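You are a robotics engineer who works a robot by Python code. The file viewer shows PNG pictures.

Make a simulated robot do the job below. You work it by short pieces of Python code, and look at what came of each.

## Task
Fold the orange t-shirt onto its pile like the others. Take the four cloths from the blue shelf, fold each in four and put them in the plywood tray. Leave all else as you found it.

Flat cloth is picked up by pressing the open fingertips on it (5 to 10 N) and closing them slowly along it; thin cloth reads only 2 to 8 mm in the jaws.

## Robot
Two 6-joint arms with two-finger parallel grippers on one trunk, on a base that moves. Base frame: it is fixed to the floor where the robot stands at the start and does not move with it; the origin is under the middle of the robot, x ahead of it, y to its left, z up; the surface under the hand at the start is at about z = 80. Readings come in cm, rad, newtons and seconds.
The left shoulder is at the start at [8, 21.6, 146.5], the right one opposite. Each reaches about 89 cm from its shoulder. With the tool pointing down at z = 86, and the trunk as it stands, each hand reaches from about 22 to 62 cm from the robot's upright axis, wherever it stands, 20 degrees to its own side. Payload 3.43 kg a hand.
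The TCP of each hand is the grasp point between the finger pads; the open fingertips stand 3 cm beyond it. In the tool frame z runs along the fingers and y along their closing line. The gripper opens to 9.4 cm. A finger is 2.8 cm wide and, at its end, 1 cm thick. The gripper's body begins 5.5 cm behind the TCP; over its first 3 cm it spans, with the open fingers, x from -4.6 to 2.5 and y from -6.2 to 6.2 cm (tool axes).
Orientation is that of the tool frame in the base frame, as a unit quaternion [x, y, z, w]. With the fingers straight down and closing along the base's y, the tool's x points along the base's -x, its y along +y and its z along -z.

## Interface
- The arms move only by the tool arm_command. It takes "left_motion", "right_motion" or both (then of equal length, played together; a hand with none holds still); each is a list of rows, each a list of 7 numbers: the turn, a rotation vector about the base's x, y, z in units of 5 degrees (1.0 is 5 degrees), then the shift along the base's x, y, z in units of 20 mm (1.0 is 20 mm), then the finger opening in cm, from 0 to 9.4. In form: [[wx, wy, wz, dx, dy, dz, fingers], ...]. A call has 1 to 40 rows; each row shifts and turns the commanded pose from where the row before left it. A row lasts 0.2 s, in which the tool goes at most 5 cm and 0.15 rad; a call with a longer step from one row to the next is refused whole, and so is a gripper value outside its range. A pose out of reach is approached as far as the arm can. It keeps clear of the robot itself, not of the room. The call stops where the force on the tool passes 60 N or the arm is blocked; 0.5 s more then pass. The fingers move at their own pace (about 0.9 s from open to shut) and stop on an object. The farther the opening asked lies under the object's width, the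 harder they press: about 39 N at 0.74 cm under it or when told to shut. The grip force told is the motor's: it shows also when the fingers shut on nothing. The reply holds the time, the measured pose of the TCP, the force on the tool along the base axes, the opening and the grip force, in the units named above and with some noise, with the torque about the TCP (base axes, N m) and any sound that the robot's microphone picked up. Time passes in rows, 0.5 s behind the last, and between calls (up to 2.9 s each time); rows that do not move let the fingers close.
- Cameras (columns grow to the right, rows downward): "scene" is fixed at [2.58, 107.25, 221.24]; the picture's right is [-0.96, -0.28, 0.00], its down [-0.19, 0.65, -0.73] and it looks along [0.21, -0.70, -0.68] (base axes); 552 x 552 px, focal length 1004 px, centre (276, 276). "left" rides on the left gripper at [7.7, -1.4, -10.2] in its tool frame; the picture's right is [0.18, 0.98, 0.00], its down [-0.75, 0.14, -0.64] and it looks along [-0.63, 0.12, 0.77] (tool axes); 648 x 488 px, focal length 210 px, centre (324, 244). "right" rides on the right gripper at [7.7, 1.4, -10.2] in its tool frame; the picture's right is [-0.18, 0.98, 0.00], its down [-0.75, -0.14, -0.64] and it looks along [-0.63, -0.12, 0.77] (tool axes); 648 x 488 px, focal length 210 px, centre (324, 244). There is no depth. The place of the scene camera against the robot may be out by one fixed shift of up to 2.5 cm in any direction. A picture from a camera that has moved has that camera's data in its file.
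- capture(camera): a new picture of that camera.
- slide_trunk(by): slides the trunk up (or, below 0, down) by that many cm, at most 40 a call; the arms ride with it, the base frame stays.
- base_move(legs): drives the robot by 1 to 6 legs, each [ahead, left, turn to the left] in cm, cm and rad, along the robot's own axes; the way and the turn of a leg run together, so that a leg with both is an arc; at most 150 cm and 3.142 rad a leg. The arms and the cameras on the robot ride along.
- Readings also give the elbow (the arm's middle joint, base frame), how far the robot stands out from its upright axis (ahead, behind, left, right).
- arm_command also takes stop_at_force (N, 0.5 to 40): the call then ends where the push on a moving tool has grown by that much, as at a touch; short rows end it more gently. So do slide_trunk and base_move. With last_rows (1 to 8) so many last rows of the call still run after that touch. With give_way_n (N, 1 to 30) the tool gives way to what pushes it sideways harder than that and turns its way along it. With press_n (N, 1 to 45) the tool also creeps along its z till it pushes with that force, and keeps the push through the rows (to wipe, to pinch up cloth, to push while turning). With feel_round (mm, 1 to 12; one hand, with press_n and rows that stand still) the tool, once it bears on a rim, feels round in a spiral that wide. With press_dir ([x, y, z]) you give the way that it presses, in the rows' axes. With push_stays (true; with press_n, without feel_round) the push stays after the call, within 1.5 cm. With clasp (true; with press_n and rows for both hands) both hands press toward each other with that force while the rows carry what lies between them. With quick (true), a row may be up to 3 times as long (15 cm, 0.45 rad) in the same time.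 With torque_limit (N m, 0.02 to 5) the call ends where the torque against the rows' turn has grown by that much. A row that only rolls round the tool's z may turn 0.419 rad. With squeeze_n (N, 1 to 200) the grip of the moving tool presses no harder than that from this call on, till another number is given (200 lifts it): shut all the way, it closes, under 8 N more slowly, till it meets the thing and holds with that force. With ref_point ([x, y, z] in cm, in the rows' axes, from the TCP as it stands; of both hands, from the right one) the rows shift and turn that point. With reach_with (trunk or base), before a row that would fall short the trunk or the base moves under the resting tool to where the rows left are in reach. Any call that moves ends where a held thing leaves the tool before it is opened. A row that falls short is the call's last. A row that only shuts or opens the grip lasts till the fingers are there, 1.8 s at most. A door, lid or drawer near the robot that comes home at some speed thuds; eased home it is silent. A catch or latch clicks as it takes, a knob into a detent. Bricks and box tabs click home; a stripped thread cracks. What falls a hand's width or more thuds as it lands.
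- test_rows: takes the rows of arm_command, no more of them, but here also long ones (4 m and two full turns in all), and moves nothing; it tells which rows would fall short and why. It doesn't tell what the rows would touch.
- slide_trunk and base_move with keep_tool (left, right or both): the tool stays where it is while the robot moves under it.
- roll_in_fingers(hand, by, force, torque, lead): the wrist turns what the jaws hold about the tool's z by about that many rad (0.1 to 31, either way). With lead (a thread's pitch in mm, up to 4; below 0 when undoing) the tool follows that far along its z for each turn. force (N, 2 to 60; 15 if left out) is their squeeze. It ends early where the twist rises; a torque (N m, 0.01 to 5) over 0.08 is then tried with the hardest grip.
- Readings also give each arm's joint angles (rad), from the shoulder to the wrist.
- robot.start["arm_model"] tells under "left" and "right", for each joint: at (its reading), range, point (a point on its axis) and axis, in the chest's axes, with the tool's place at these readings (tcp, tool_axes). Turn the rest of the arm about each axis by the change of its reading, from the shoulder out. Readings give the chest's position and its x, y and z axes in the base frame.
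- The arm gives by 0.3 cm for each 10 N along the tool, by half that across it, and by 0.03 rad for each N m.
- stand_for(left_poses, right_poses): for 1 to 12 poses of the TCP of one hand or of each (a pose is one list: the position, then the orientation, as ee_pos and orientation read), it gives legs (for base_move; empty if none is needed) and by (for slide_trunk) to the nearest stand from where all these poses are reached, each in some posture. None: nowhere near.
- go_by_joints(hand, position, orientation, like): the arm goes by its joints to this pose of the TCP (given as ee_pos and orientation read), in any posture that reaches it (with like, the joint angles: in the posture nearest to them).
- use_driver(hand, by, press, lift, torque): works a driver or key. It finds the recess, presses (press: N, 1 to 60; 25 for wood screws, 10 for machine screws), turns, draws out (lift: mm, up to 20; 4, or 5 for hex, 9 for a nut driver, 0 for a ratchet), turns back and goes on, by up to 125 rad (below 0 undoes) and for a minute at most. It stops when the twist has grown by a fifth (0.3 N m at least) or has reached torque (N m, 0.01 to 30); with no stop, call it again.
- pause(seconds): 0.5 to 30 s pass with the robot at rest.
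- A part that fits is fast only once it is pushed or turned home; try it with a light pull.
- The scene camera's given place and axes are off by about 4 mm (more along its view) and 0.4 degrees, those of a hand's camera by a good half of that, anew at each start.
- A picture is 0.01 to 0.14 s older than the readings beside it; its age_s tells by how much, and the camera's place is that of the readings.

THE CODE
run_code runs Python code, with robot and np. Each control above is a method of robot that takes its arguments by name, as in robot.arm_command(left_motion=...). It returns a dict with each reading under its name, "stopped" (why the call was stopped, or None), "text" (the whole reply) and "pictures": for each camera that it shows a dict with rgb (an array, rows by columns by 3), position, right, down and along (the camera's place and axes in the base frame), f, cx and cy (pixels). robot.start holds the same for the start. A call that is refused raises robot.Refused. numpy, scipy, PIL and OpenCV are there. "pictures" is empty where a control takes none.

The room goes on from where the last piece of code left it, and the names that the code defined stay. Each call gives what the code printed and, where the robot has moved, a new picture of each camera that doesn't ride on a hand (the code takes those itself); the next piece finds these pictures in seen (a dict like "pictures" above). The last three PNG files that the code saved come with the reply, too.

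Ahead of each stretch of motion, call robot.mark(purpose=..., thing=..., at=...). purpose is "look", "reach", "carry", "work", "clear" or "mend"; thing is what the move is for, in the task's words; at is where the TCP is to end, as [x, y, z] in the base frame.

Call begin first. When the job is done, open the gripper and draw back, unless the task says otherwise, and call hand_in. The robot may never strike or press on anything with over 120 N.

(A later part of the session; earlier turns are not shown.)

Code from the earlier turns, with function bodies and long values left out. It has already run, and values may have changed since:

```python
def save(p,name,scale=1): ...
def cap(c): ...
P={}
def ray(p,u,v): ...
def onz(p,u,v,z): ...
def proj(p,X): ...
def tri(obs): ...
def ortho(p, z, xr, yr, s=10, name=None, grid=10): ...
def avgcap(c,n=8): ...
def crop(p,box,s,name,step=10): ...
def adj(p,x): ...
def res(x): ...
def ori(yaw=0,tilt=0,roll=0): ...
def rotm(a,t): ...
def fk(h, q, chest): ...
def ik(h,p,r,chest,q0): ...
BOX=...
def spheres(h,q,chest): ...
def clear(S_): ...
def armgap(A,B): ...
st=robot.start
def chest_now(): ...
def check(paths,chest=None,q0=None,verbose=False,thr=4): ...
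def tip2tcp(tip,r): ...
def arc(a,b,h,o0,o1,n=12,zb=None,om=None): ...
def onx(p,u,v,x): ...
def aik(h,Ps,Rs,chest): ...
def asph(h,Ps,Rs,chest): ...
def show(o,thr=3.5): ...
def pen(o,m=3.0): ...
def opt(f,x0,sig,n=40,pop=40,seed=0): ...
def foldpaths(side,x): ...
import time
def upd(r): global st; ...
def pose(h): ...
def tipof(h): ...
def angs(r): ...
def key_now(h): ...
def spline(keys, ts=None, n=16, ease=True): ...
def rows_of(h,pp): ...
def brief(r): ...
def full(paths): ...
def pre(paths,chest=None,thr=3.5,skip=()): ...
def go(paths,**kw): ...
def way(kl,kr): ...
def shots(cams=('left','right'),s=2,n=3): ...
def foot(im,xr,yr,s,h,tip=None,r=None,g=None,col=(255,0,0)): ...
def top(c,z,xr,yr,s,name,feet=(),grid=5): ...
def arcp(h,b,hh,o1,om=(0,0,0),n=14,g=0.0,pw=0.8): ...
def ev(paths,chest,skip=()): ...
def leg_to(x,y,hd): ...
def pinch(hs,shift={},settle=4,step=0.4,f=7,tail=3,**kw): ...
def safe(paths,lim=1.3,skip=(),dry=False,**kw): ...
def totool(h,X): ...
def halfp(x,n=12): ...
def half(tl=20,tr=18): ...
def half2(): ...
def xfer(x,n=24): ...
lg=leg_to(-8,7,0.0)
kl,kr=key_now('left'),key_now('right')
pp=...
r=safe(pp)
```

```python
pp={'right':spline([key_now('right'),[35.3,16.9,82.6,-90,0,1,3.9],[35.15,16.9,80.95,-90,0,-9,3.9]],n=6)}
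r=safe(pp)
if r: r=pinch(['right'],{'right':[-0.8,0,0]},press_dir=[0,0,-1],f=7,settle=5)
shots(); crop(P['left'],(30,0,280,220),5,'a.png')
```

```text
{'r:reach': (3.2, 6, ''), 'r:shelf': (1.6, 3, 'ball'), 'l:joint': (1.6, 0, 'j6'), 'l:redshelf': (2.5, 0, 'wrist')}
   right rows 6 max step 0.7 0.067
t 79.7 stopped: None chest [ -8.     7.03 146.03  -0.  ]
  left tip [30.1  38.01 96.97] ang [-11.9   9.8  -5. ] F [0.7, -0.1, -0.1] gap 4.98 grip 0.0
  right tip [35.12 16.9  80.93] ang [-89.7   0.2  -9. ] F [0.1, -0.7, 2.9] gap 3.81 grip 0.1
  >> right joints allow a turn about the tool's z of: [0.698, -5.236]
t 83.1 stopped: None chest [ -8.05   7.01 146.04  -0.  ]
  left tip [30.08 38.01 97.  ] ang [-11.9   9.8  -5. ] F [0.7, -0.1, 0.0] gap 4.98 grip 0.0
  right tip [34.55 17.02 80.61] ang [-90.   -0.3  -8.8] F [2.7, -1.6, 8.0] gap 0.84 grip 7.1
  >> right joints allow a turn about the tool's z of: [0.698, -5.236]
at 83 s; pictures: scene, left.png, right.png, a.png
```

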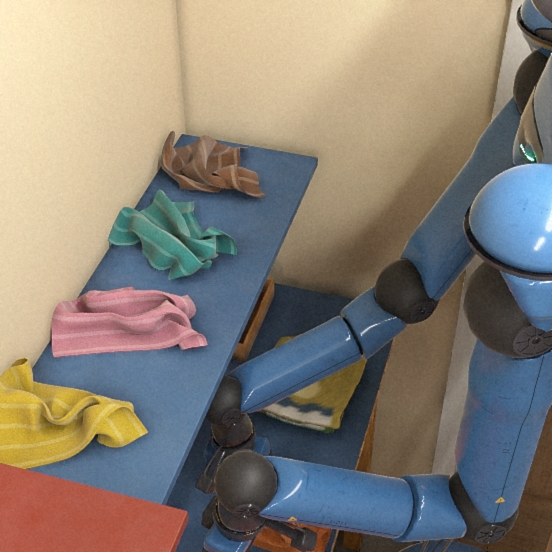

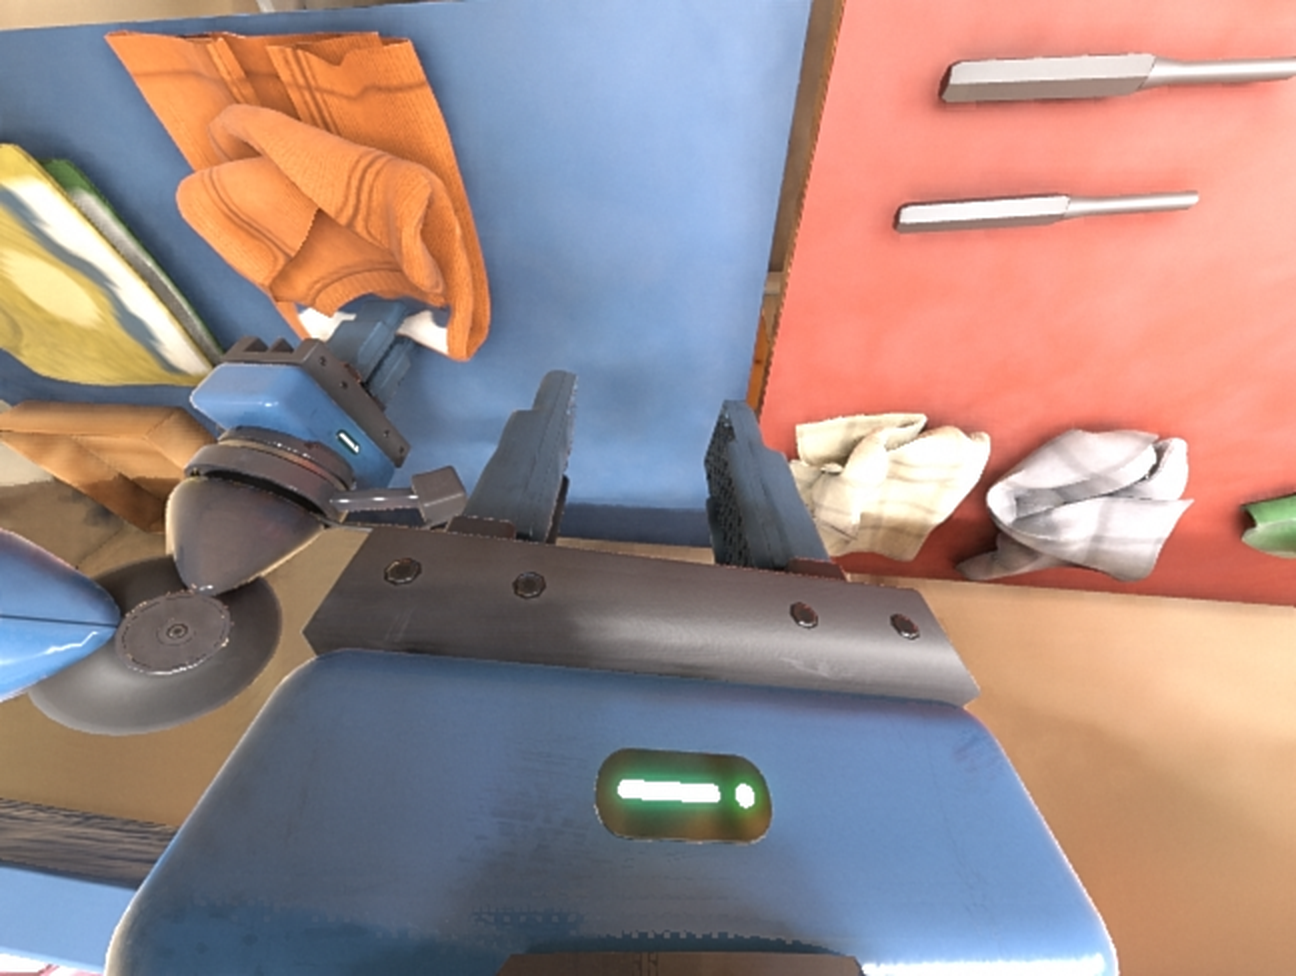

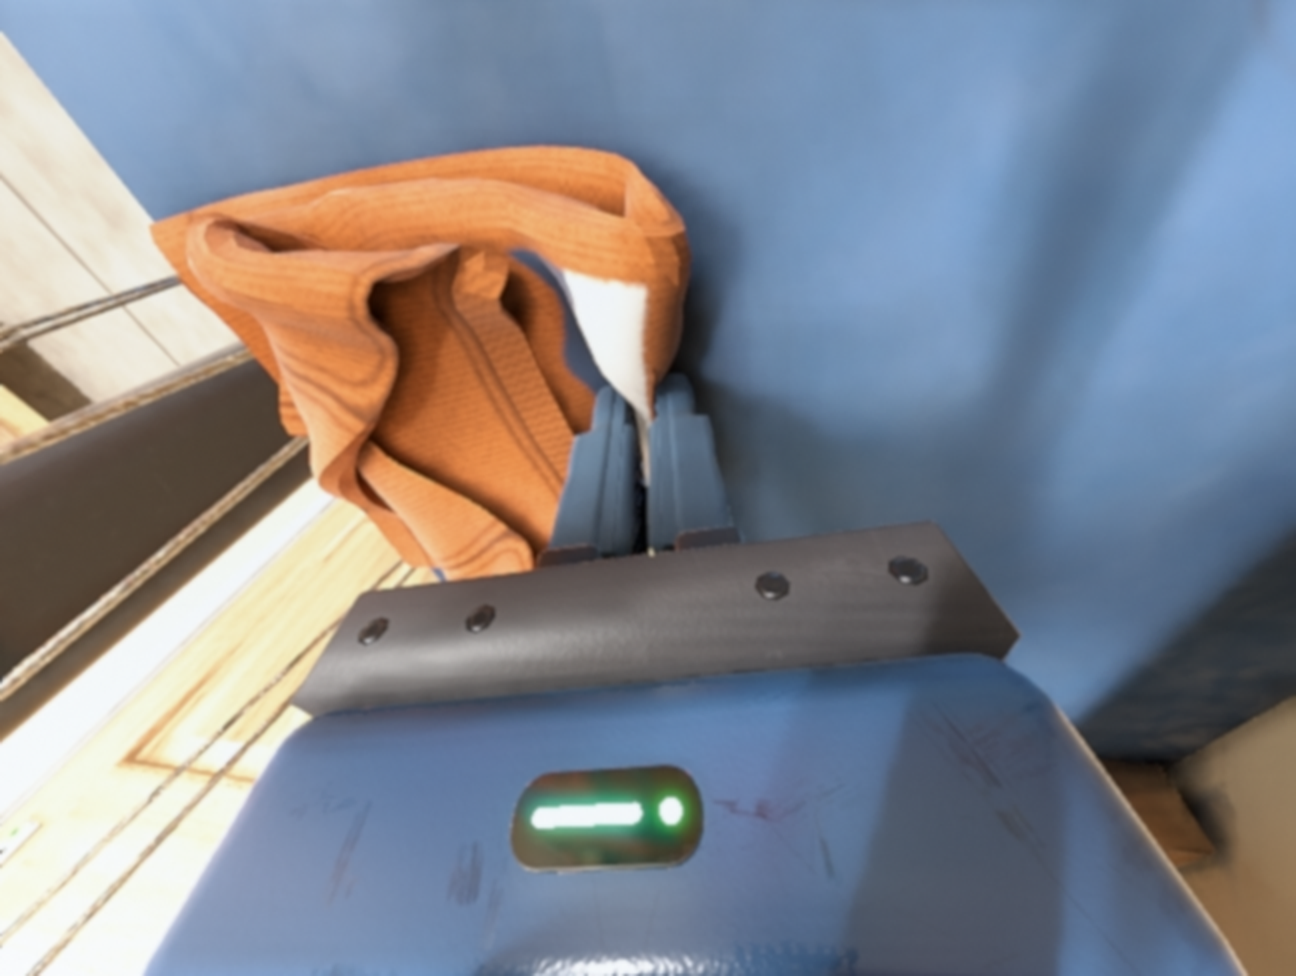

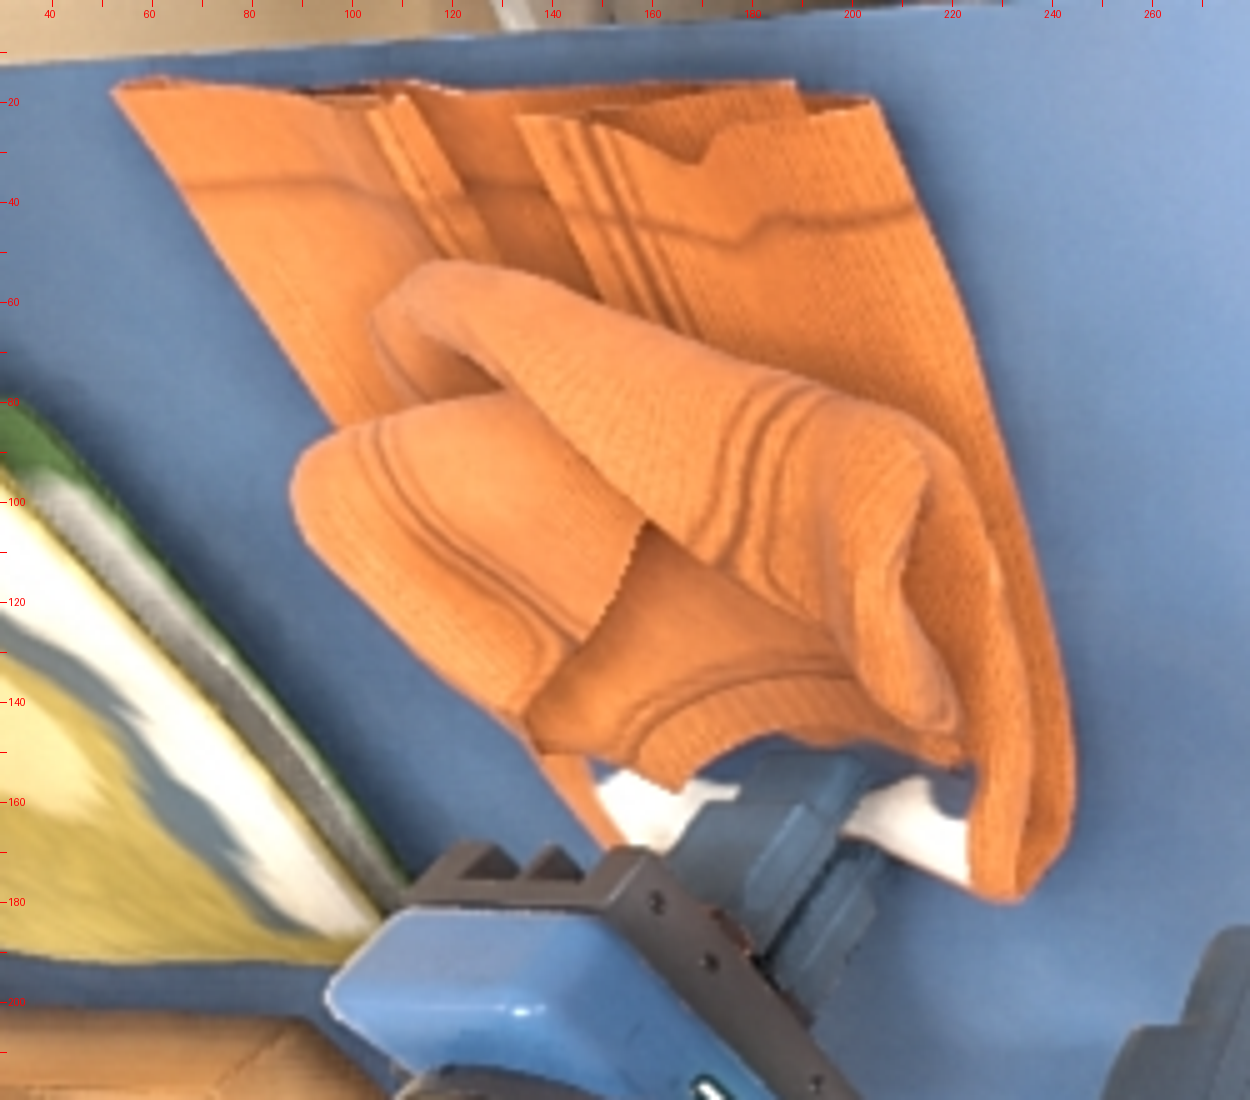

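```python
robot.mark(purpose='carry',thing='orange t-shirt onto its pile',at=[31,-1,87.5])
pp={'right':spline([key_now('right'),[33,17,82.6,-90,0,4,0],[29.5,17,88.5,-88,0,14,0],[25,16,98,-78,4,16,0],[26,8,104,-50,12,12,0]],[0,.15,.36,.68,1],n=22)}
r=safe(pp)
if r: shots(['scene','left','right']); crop(P['scene'],(200,300,420,552),4,'a.png'); save(P['left'],'left.png',2); save(P['right'],'right.png',2)
```

```text
{'r:joint': (-0.8, 22, 'j6'), 'r:reach': (3.3, 0, ''), 'r:shelf': (2.4, 0, 'fore'), 'l:joint': (1.6, 0, 'j6'), 'l:redshelf': (2.5, 0, 'wrist')}
   right rows 22 max step 2.21 0.074
right hand would fall short: row 12, 13, 14 (row 12: the arm would meet the robot's body; short by 1.6 cm and 0.035 rad; no clear posture reaches the last pose from here; it does with the base 0.0 cm ahead and 10.0 to the left; it does with the tool turned by [0.244, -0.017, 0.07] rad about the base axes; with reach_with the robot looks for a place from which the rows are in reach)
NOT RUN {'r:joint': (np.float64(-0.8202017645344029), np.int64(22), 'j6'), 'test': 1}
at 83 s; pictures: scene
```

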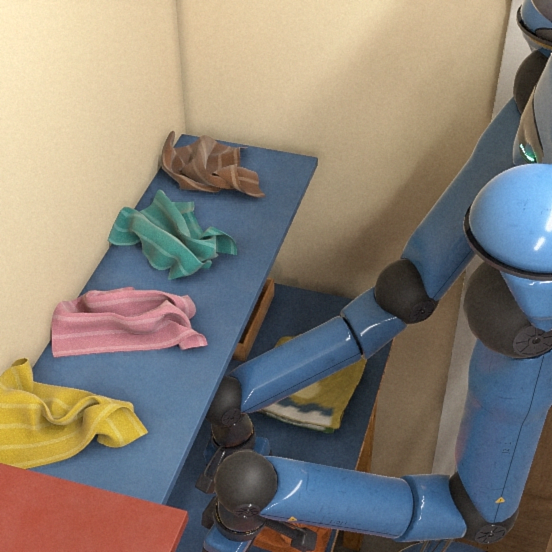

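```python
def tr(paths):
    return robot.test_rows(**{h+'_motion':rows_of(h,p).tolist() for h,p in paths.items()})['text']
def qs(h,pp,chest=None):
    return aik(h,np.array([p[0] for p in pp]),np.array([p[1].as_matrix() for p in pp]),chest or chest_now())
q,mg,reach,sh,El,F,W=qs('right',pp['right'])
for i in range(9,23): print(i,q[i].round(2),El[i].round(1),W[i].round(1))
t=time.time()
for tl,ro in [(4,16),(-10,16),(-10,8),(4,5),(-20,16),(15,16)]:
    p2={'right':spline([key_now('right'),[33,17,82.6,-90,0,4,0],[29.5,17,88.5,-88,tl/2,ro,0],[26,16,98,-78,tl,ro,0],[28,6,103,-45,12,20,0]],[0,.15,.36,.68,1],n=22)}
    print(tl,ro,tr(p2)[:140]); show(ev(full(p2),chest_now()),5)
print(time.time()-t)
```

```text
9 [-0.93  0.1  -0.    1.64 -0.19 -1.58  2.44] [  4.2  -8.8 110.4] [ 23.4  16.8 111.9]
10 [-0.95  0.08 -0.    1.72 -0.21 -1.63  2.43] [  3.7  -9.2 110.2] [ 22.1  16.7 113.7]
11 [-0.98  0.06 -0.    1.79 -0.22 -1.7   2.42] [  3.3  -9.6 110.1] [ 20.8  16.6 115.5]
12 [-1.01  0.05 -0.    1.86 -0.24 -1.76  2.39] [  3.   -9.8 110.1] [ 19.6  16.6 117.3]
13 [-1.03  0.05 -0.    1.92 -0.25 -1.82  2.35] [  2.8  -9.8 110.1] [ 18.7  16.4 119. ]
14 [-1.03  0.05 -0.    1.96 -0.26 -1.86  2.29] [  2.8  -9.7 110.1] [ 18.3  16.2 120.4]
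15 [-1.03  0.05 -0.    2.   -0.27 -1.9   2.22] [  2.8  -9.7 110.1] [ 18.3  15.7 121.7]
16 [-1.01  0.05 -0.    2.05 -0.27 -1.94  2.13] [  2.8 -10.  110. ] [ 18.3  14.9 122.8]
17 [-0.99  0.03 -0.    2.1  -0.27 -1.97  2.03] [  2.6 -10.4 110. ] [ 18.4  13.8 123.7]
18 [-0.97  0.02 -0.    2.14 -0.27 -1.99  1.93] [  2.5 -10.9 109.9] [ 18.5  12.6 124.6]
19 [-0.94  0.01 -0.    2.18 -0.27 -2.02  1.83] [  2.3 -11.3 109.8] [ 18.7  11.4 125.2]
20 [-0.92 -0.   -0.    2.21 -0.27 -2.03  1.73] [  2.1 -11.7 109.8] [ 18.9  10.3 125.8]
21 [-0.9  -0.02 -0.    2.24 -0.27 -2.04  1.65] [  1.9 -12.1 109.8] [ 19.    9.3 126.2]
22 [-0.88 -0.02 -0.    2.26 -0.27 -2.05  1.58] [  1.7 -12.4 109.7] [ 19.2   8.5 126.5]
4 16 right hand would fall short: row 12, 13, 14 (row 12: the arm would meet the robot's body; short by 1.9 cm and 0.035 rad; another posture of 
{'r:joint': (2.1, 17, 'j6'), 'r:reach': (3.3, 0, ''), 'r:shelf': (2.4, 0, 'fore'), 'l:joint': (1.6, 0, 'j6'), 'l:shelf': (4.5, 0, 'body'), 'l:redshelf': (2.5, 0, 'wrist')}
-10 16 every row is in reach
{'r:joint': (3.0, 19, 'j6'), 'r:reach': (3.3, 0, ''), 'r:shelf': (2.4, 0, 'fore'), 'l:joint': (1.6, 0, 'j6'), 'l:shelf': (4.5, 0, 'body'), 'l:redshelf': (2.5, 0, 'wrist')}
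-10 8 every row is in reach
{'r:joint': (1.4, 18, 'j6'), 'r:reach': (3.3, 0, ''), 'r:shelf': (2.4, 0, 'fore'), 'l:joint': (1.6, 0, 'j6'), 'l:shelf': (4.5, 0, 'body'), 'l:redshelf': (2.5, 0, 'wrist')}
4 5 right hand would fall short: row 15 (row 15: joint 5 at its end (1 is at the shoulder); short by 0.4 cm and 0.017 rad; another posture of th
{'r:joint': (-0.6, 16, 'j6'), 'r:reach': (3.3, 0, ''), 'r:shelf': (2.4, 0, 'fore'), 'l:joint': (1.6, 0, 'j6'), 'l:shelf': (4.5, 0, 'body'), 'l:redshelf': (2.5, 0, 'wrist')}
-20 16 every row is in reach
{'r:joint': (3.2, 20, 'j6'), 'r:reach': (3.3, 0, ''), 'r:shelf': (2.4, 0, 'fore'), 'l:joint': (1.6, 0, 'j6'), 'l:shelf': (4.5, 0, 'body'), 'l:redshelf': (2.5, 0, 'wrist')}
15 16 right hand would fall short: row 10, 11, 12, 13, 14 (row 10: the arm would meet the robot's body; short by 2.0 cm and 0.035 rad; another pos
{'r:joint': (0.8, 15, 'j6'), 'r:reach': (3.3, 0, ''), 'r:shelf': (2.4, 0, 'fore'), 'l:joint': (1.6, 0, 'j6'), 'l:shelf': (4.5, 0, 'body'), 'l:redshelf': (2.5, 0, 'wrist')}
0.4137430191040039
at 83 s; pictures: scene
```

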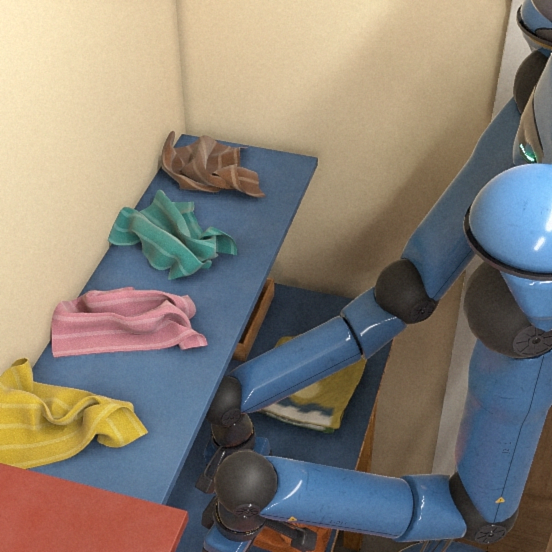

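```python
_ev2=ev
def ev(paths,chest,skip=()):
    out=_ev2(paths,chest,skip)
    for h,pp in paths.items():
        q=qs(h,pp,chest)[0]; m=(q[:,0]+1.0)*20; out[h[0]+':in:joint']=(m.min(),m.argmin(),'j1')
    return out
pp={'right':spline([key_now('right'),[33,17,82.6,-90,0,4,0],[29.5,16.7,88.5,-88,-2,13,0],[26.3,14.5,97.5,-76,-3,15,0],[28,5,103,-45,6,22,0]],[0,.15,.36,.66,1],n=22)}
r=safe(pp)
if r: shots(['scene','left','right']); crop(P['scene'],(200,300,420,552),4,'a.png'); save(P['left'],'left.png',2); save(P['right'],'right.png',2)
```

```text
{'r:reach': (3.3, 0, ''), 'r:shelf': (2.4, 0, 'fore'), 'l:joint': (1.6, 0, 'j6'), 'l:redshelf': (2.5, 0, 'wrist'), 'r:in:joint': (1.6, 12, 'j1')}
   right rows 22 max step 2.17 0.081
t 87.9 stopped: None chest [ -8.02   7.   146.03  -0.  ]
  left tip [30.09 38.   96.99] ang [-11.9   9.8  -5. ] F [0.7, 0.1, 0.2] gap 4.98 grip 0.1
  right tip [ 27.76   4.88 102.71] ang [-45.1   6.3  21.8] F [0.7, -0.4, -3.8] gap 0.51 grip 39.3
  >> right joints allow a turn about the tool's z of: [1.571, -4.363]
at 89 s; pictures: scene, a.png, left.png, right.png
```

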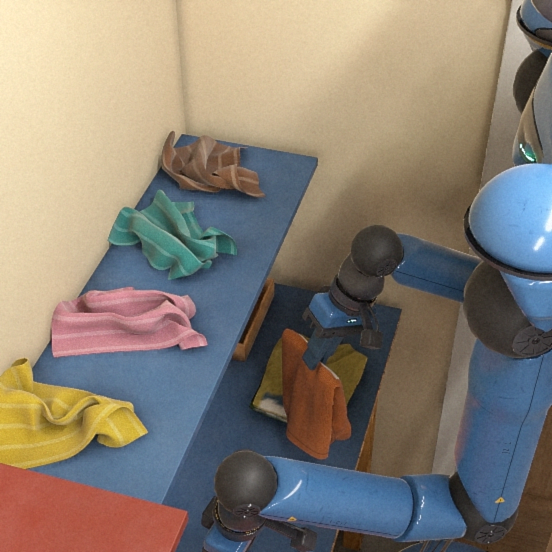

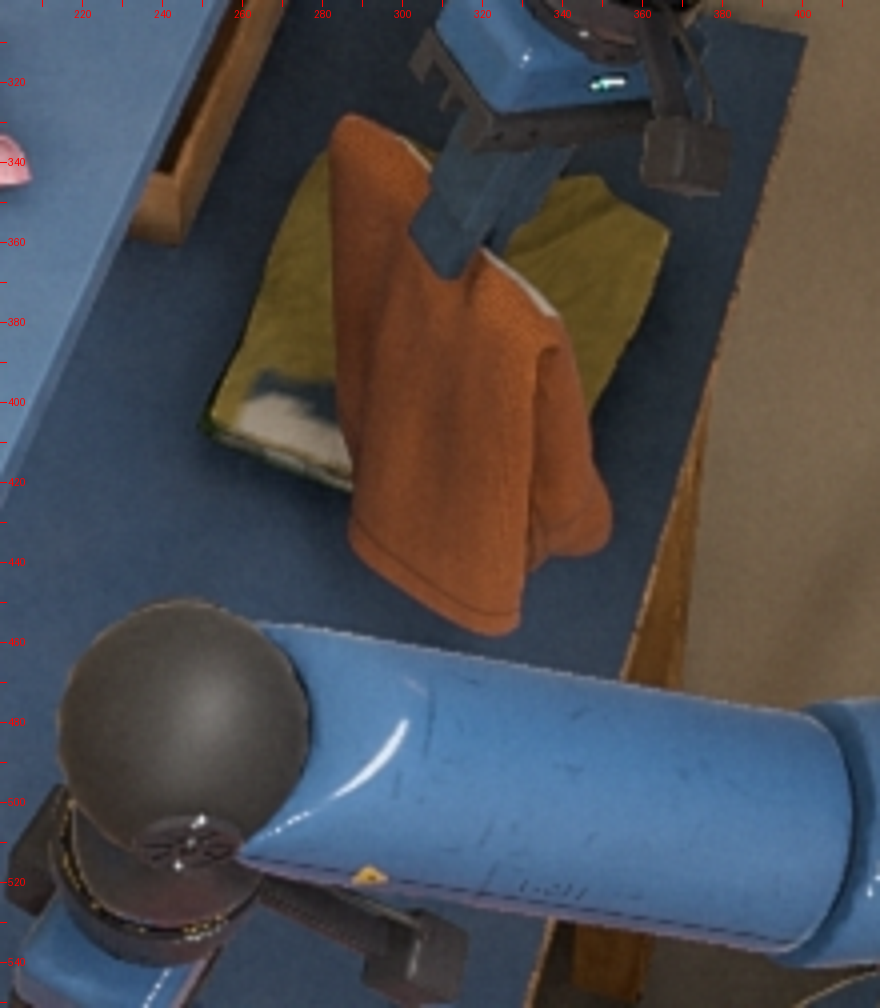

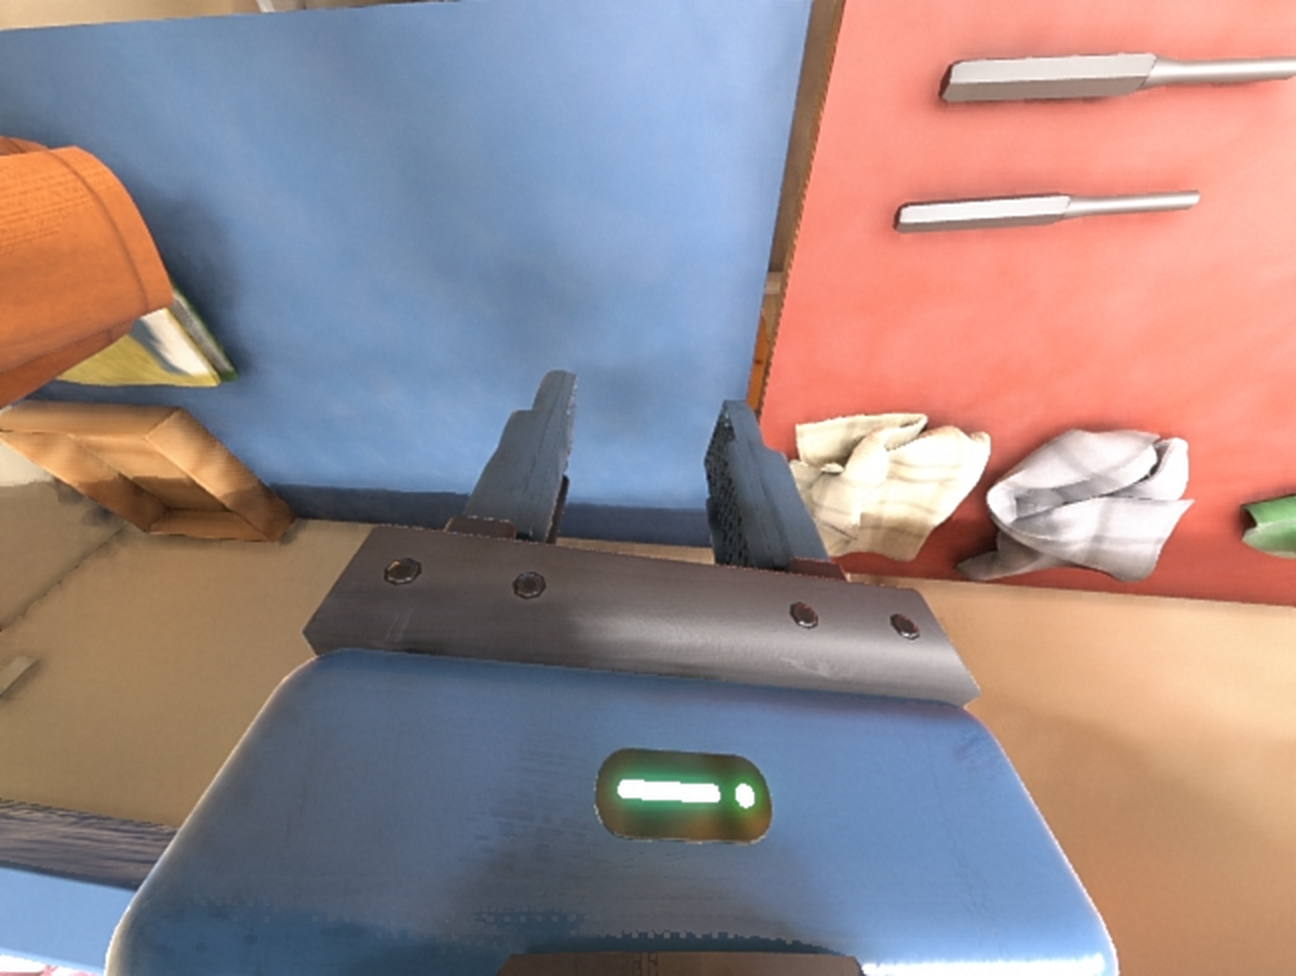

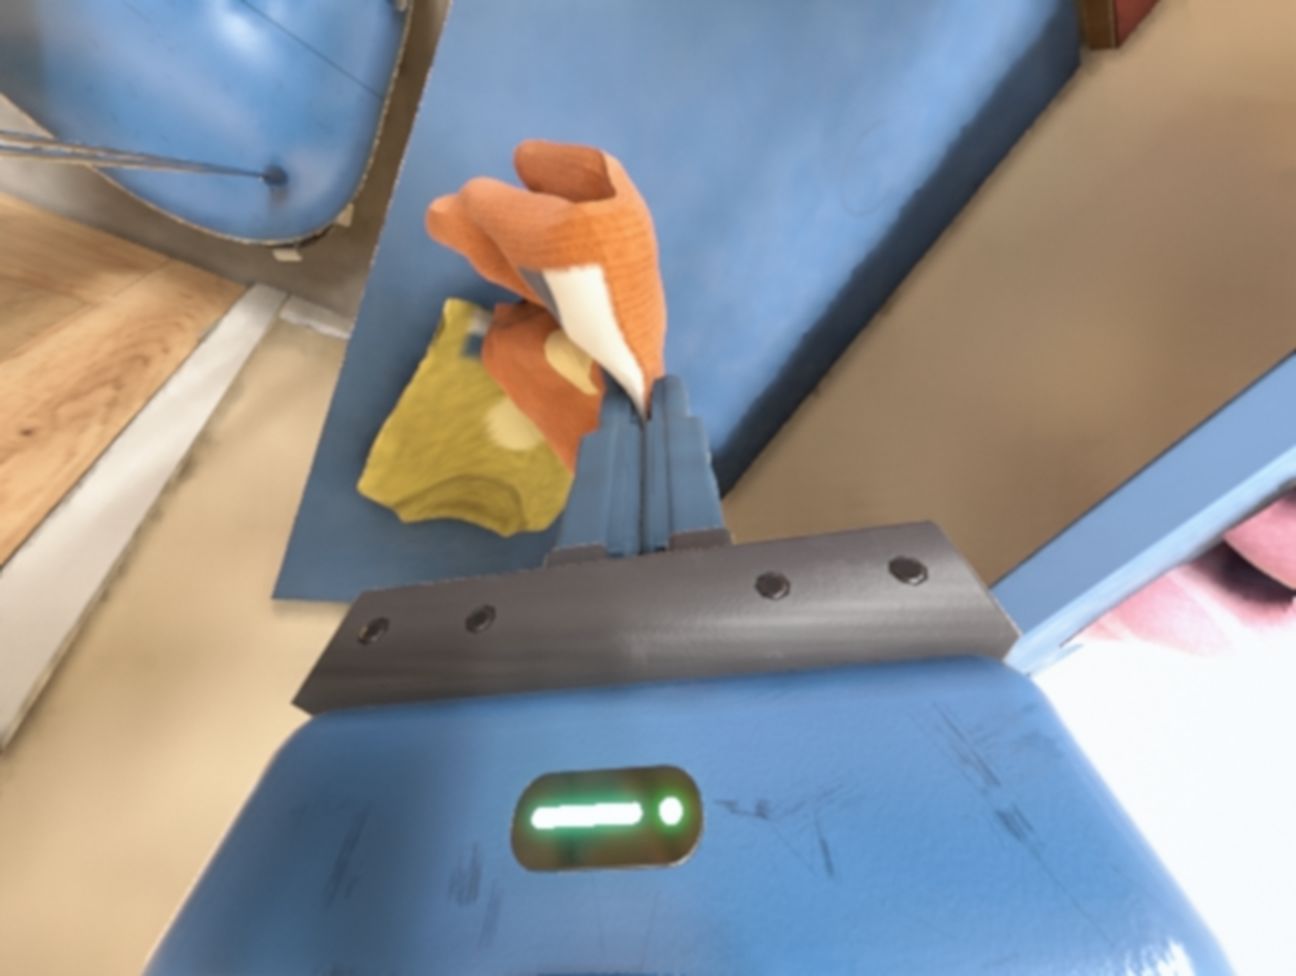

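```python
shots(['scene','left','right'],n=8)
S_,L_,R_=P['scene'],P['left'],P['right']
print('hem far',tri([(S_,287,433),(L_,86,153)]))
print('hem near',tri([(S_,328,456),(L_,38,74),(R_,262,72)]))
print('shoulder near',tri([(S_,351,434),(R_,214,108)]))
print('top near',tri([(S_,339,381),(R_,285,108)]))
crop(R_,(190,50,360,280),5,'a.png'); crop(S_,(265,315,370,470),7,'b.png')
```

```text
hem far (array([31.09952958,  7.47702768, 86.99807966]), [array([-0.5, -0. ]), array([-0.7, -0.5])])
hem near (array([23.41607844, 10.28266903, 87.21661372]), [array([-0.8, -0.1]), array([-1.6, -2. ]), array([0.2, 0.3])])
shoulder near (array([20.6716755 ,  4.9798024 , 87.41728096]), [array([ 0.2, -0. ]), array([0.4, 0.2])])
top near (array([ 22.24269401,   8.77790946, 104.12909369]), [array([1.9, 1. ]), array([6.3, 6. ])])
at 90 s; pictures: right.png, a.png, b.png
```

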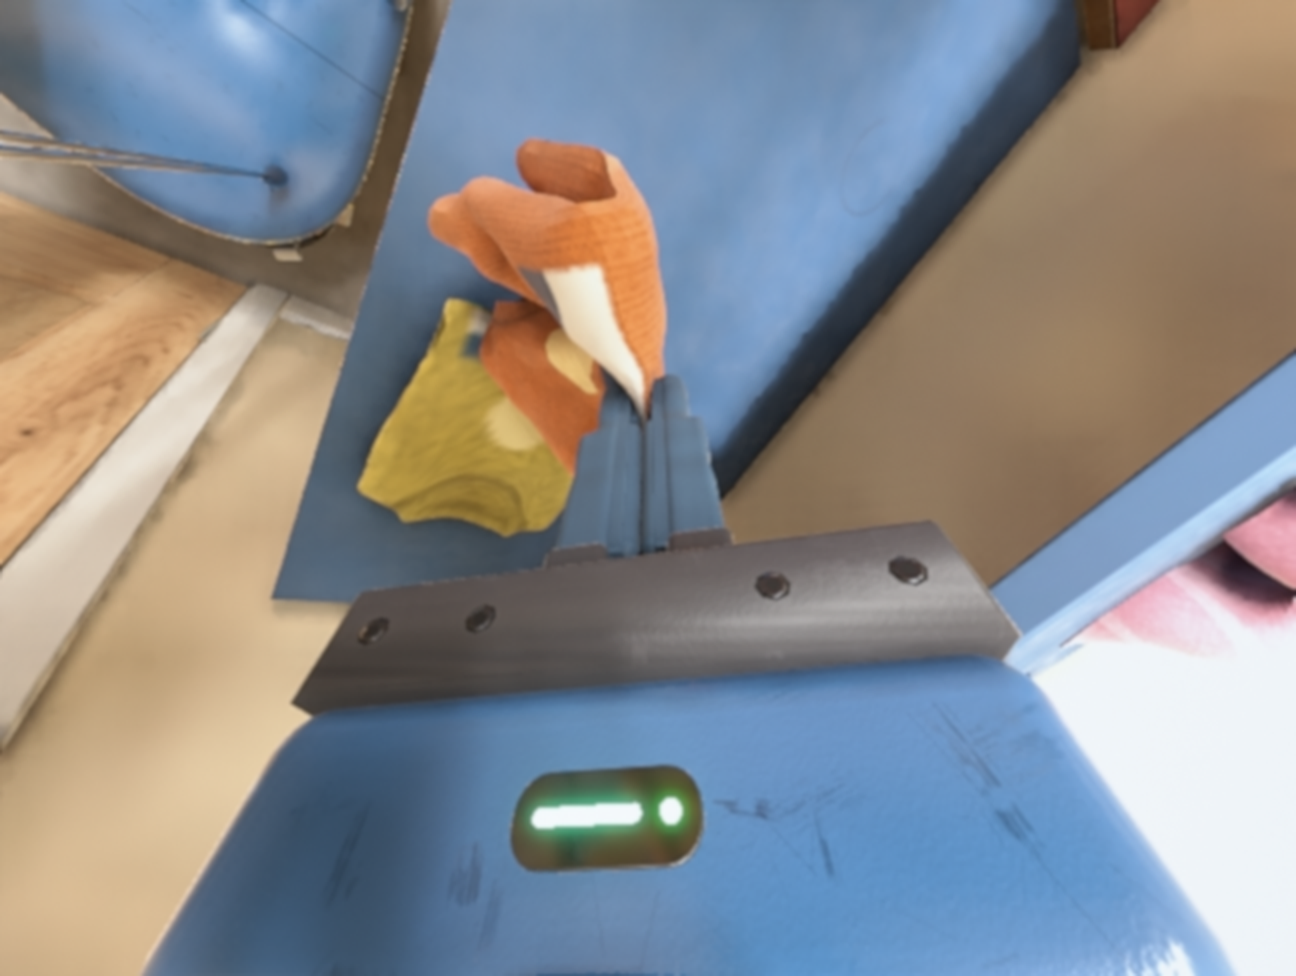

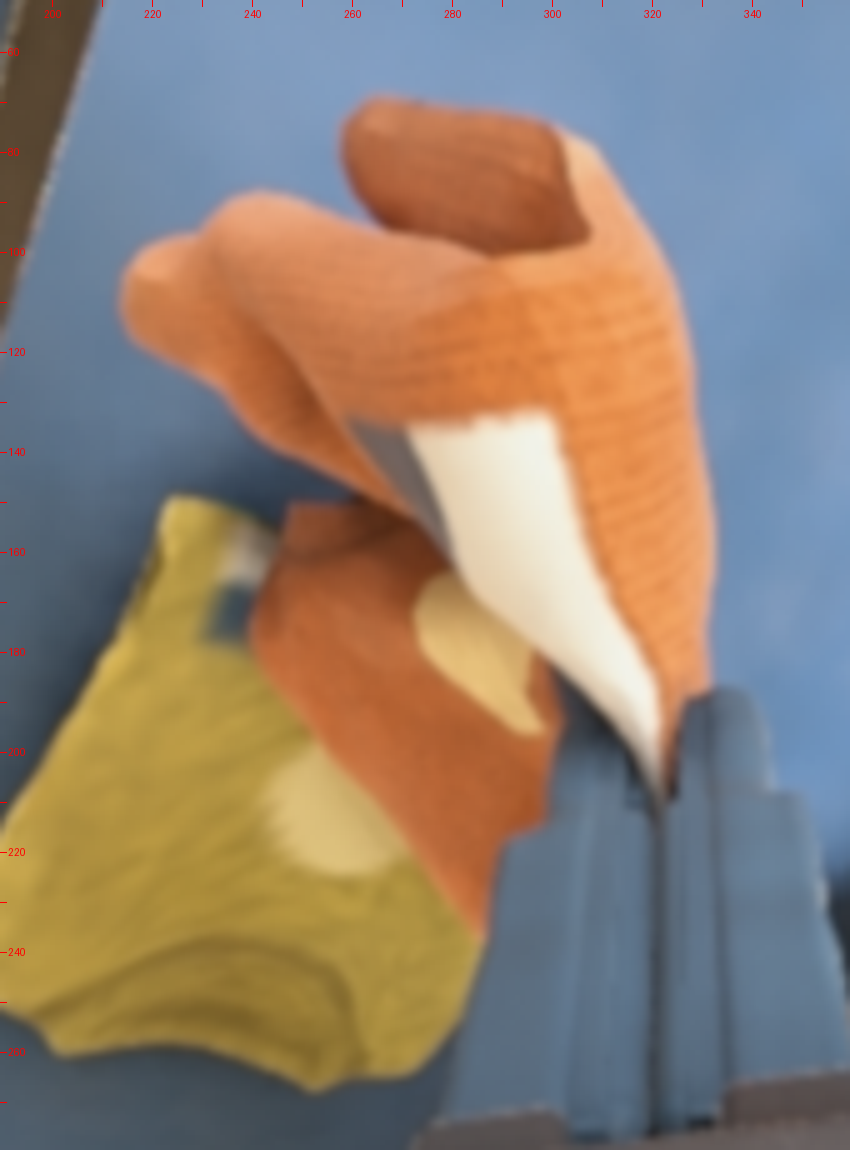

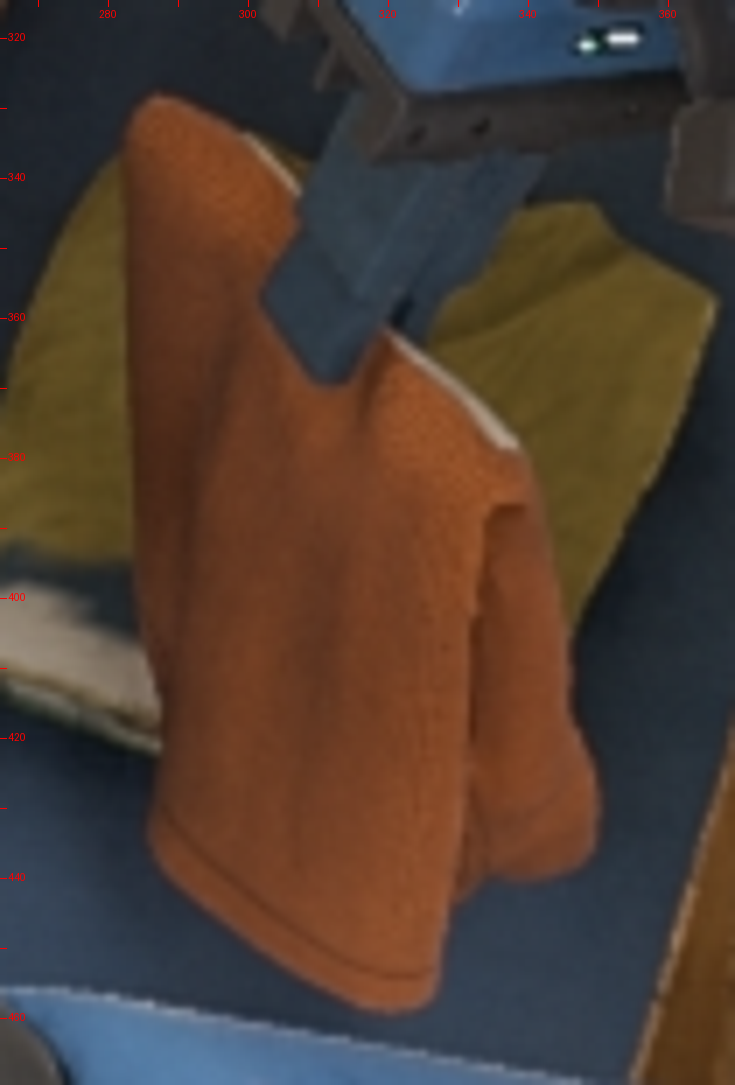

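```python
def lay(k):
    return {'right':spline([k,[30,-9,104,-15,6,10,0],[31.2,-21,102,0,5,0,0],[31.2,-19.3,99.0,0,4,-4,0],[31.2,-14,95.0,0,2,-10,0],[31.2,-7.8,89.8,0,0,-20,0],[31.2,-3.6,86.6,0,0,-28,0],[31.2,-1.9,85.6,0,0,-32,0]],[0,.2,.42,.52,.66,.8,.92,1],n=34)}
k=key_now('right'); k[2]+=4.2; ch=list(chest_now()); ch[2]+=4.2
pre(lay(k),ch)
```

```text
{'r:joint': (0.2, 13, 'j6'), 'r:shelf': (2.3, 26, 'ball'), 'l:redshelf': (2.5, 0, 'wrist')}
   right rows 34 max step 2.45 0.07
at 90 s; pictures: none, as the robot has not moved
```

```python
r=upd(robot.slide_trunk(by=4.1,keep_tool='left')); brief(r)
def lay(k):
    return {'right':spline([k,[30,-9,104.5,-15,8,10,0],[31.2,-21,102,0,8,0,0],[31.2,-19.3,99.0,0,5,-4,0],[31.2,-14,95.0,0,2,-10,0],[31.2,-7.8,89.8,0,0,-20,0],[31.2,-3.6,86.6,0,0,-28,0],[31.2,-1.9,85.6,0,0,-32,0]],[0,.2,.42,.52,.66,.8,.92,1],n=34)}
r=safe(lay(key_now('right')))
if r: shots(['scene','left','right']); crop(P['scene'],(230,290,410,470),6,'a.png'); top('right',84.5,(15,48),(-28,8),30,'b.png'); save(P['right'],'right.png',2)
```

```text
t 91.2 stopped: None chest [ -8.01   7.02 150.12  -0.  ]
  left tip [30.11 38.   96.91] ang [-11.9   9.6  -5. ] F [-0.1, 0.2, 0.3] gap 4.98 grip 0.0
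  right tip [ 27.74   4.88 106.75] ang [-45.2   6.3  21.7] F [0.8, -0.2, -1.5] gap 0.51 grip 38.7
{'r:joint': (0.9, 12, 'j6'), 'r:shelf': (2.3, 26, 'ball'), 'l:redshelf': (2.4, 0, 'wrist')}
   right rows 34 max step 2.46 0.069
t 98.2 stopped: None chest [ -8.01   7.02 150.11  -0.  ]
  left tip [30.12 38.01 96.96] ang [-11.9   9.8  -5. ] F [0.0, 0.3, 0.2] gap 4.98 grip 0.0
  right tip [31.21 -1.86 85.68] ang [  0.4   0.1 -31.7] F [-0.8, -0.3, -0.2] gap 0.45 grip 37.7
  >> right joints allow a turn about the tool's z of: [2.269, -3.665]
at 100 s; pictures: scene, a.png, b.png, right.png
```

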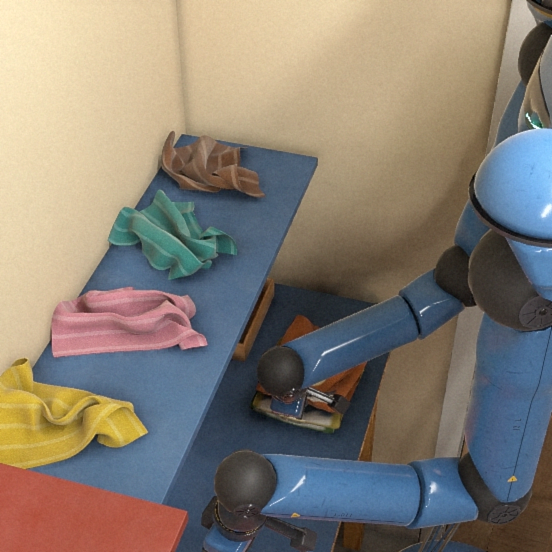

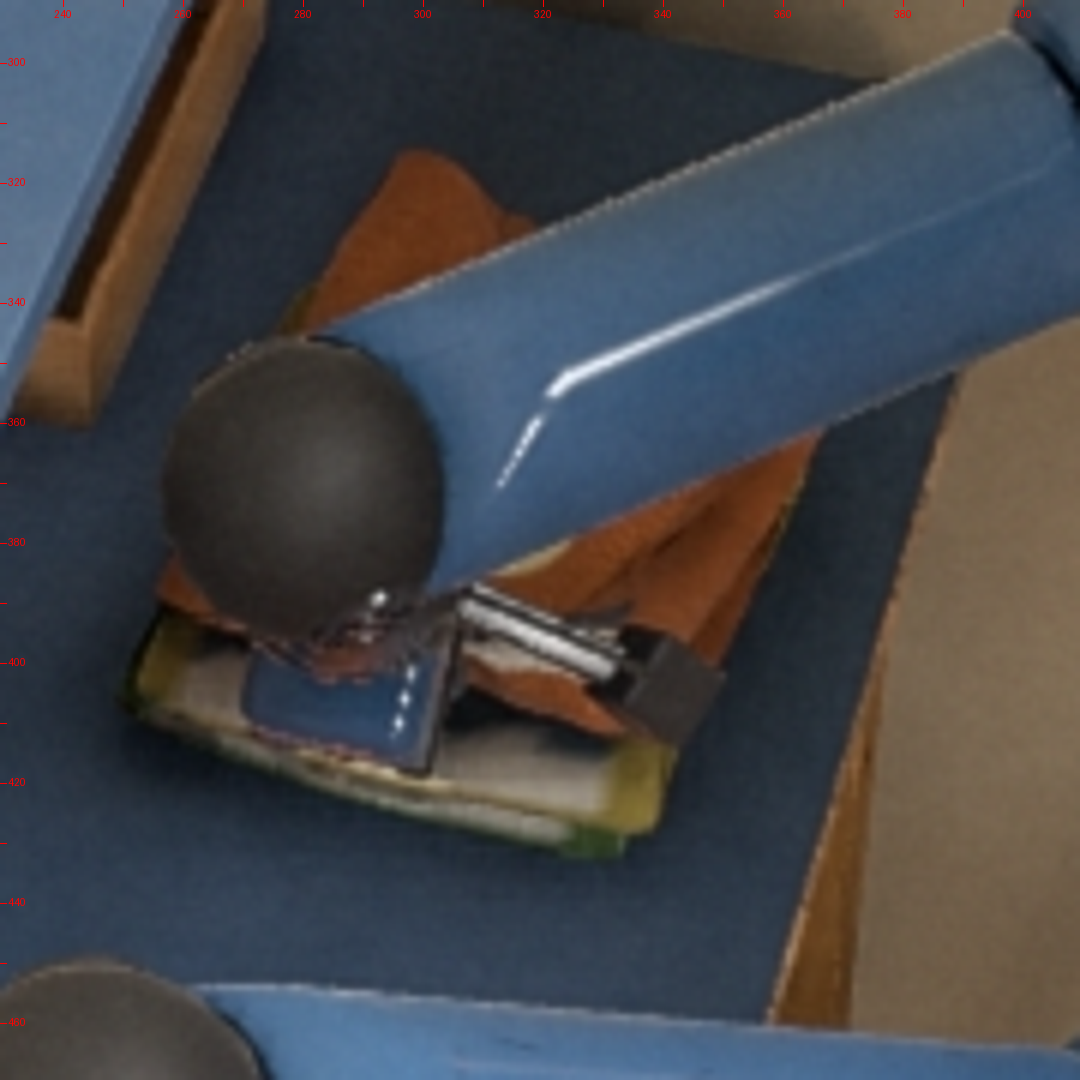

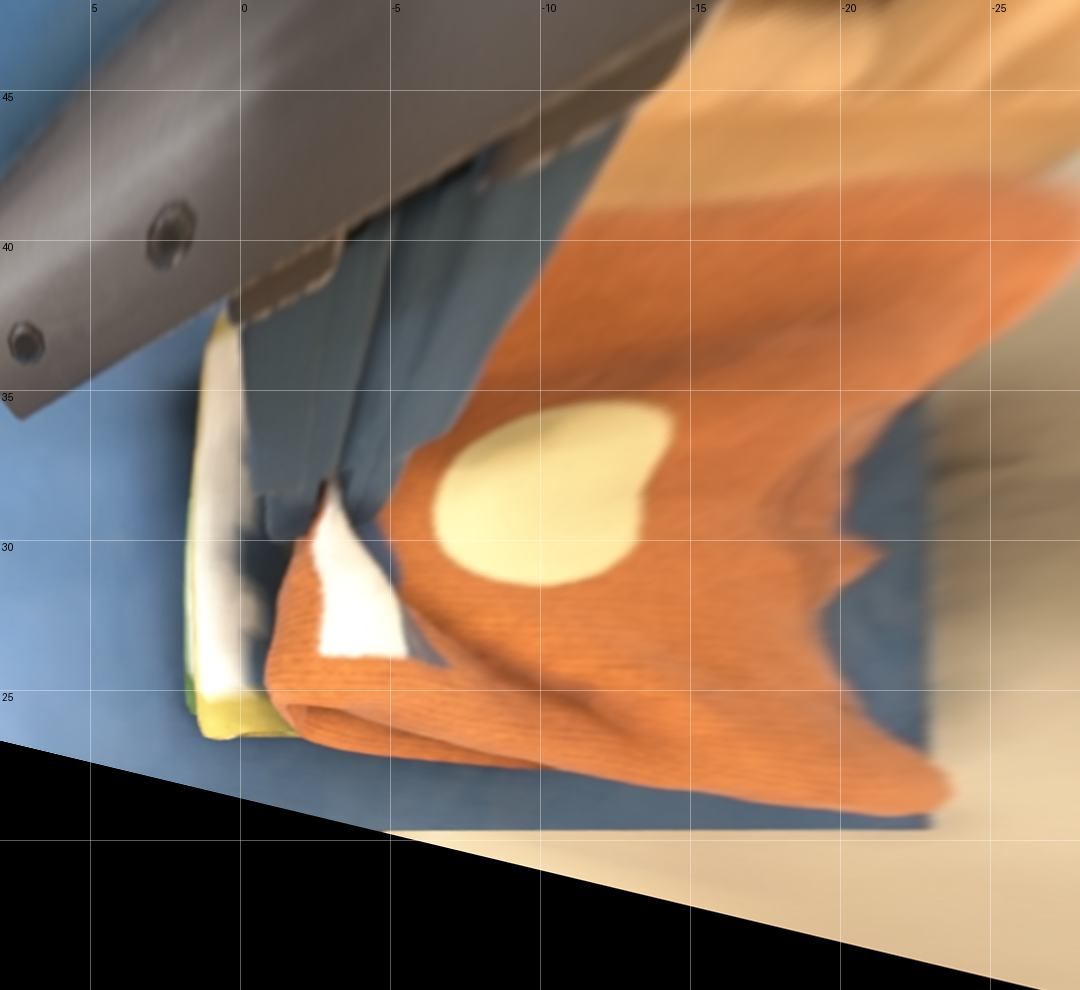

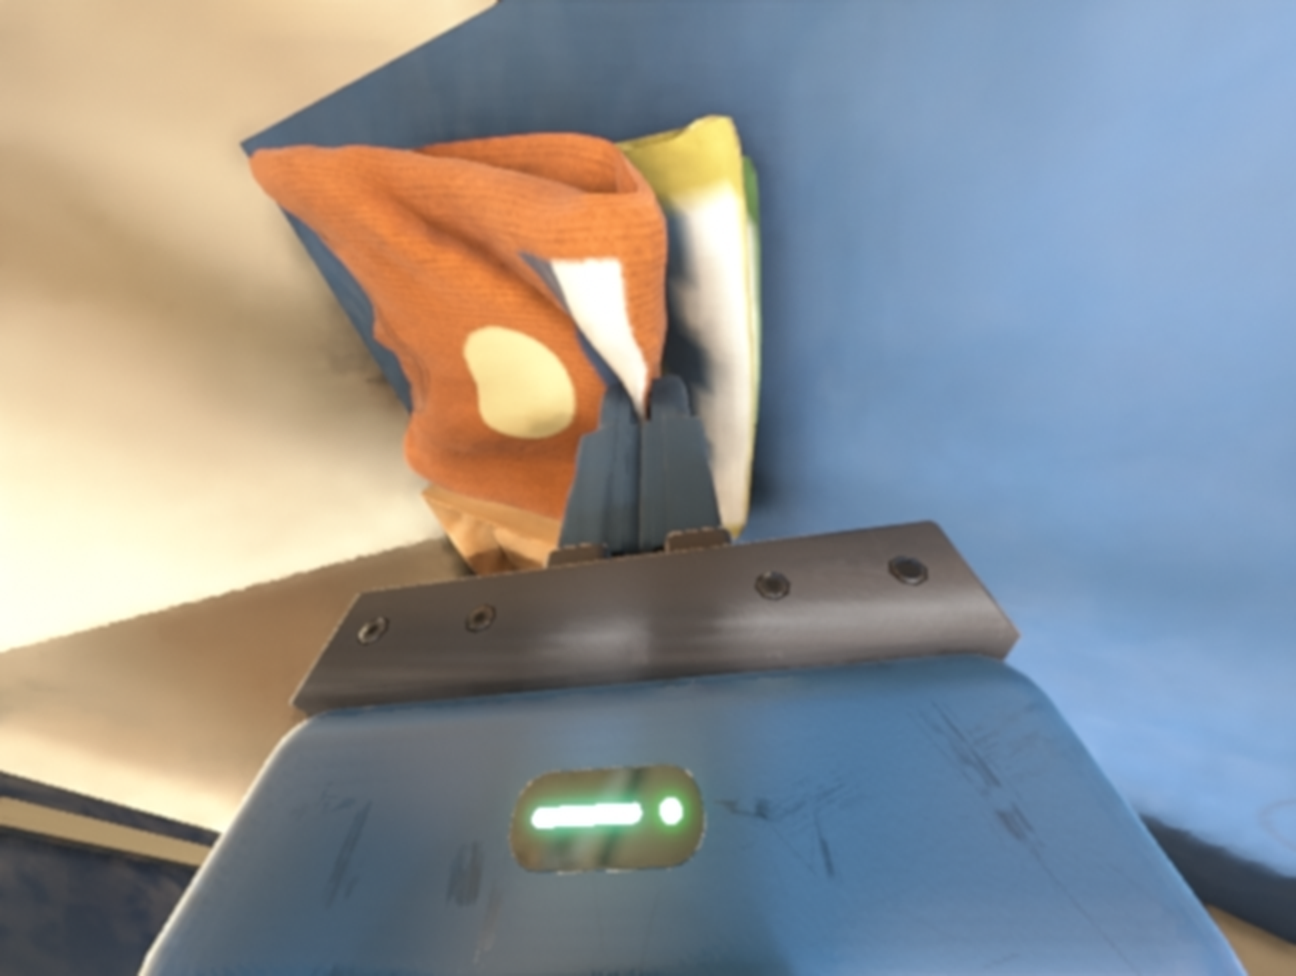

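```python
print(key_now('right'))
shots(['scene','left','right'],n=8)
S_,L_,R_=P['scene'],P['left'],P['right']
crop(R_,(110,45,400,290),5,'a.png'); crop(L_,(0,40,200,240),6,'b.png')
print('far shoulder',tri([(S_,299,315),(R_,203,228)]))
print('near shoulder',onz(R_,125,80,84.5),onz(R_,125,80,85.5))
```

```text
[np.float64(31.206458230415226), np.float64(-1.8557420603888455), np.float64(85.67720426085965), np.float64(0.3932877854011564), np.float64(0.1266255485584772), np.float64(-31.68659882669818), 0.0]
far shoulder (array([ 36.21531525, -19.94494234,  87.09029451]), [array([ 1.5, -0.6]), array([2.3, 1.5])])
near shoulder [ 21.02457149 -22.92634997  84.5       ] [ 21.2324397  -20.41805823  85.5       ]
at 100 s; pictures: right.png, a.png, b.png
```

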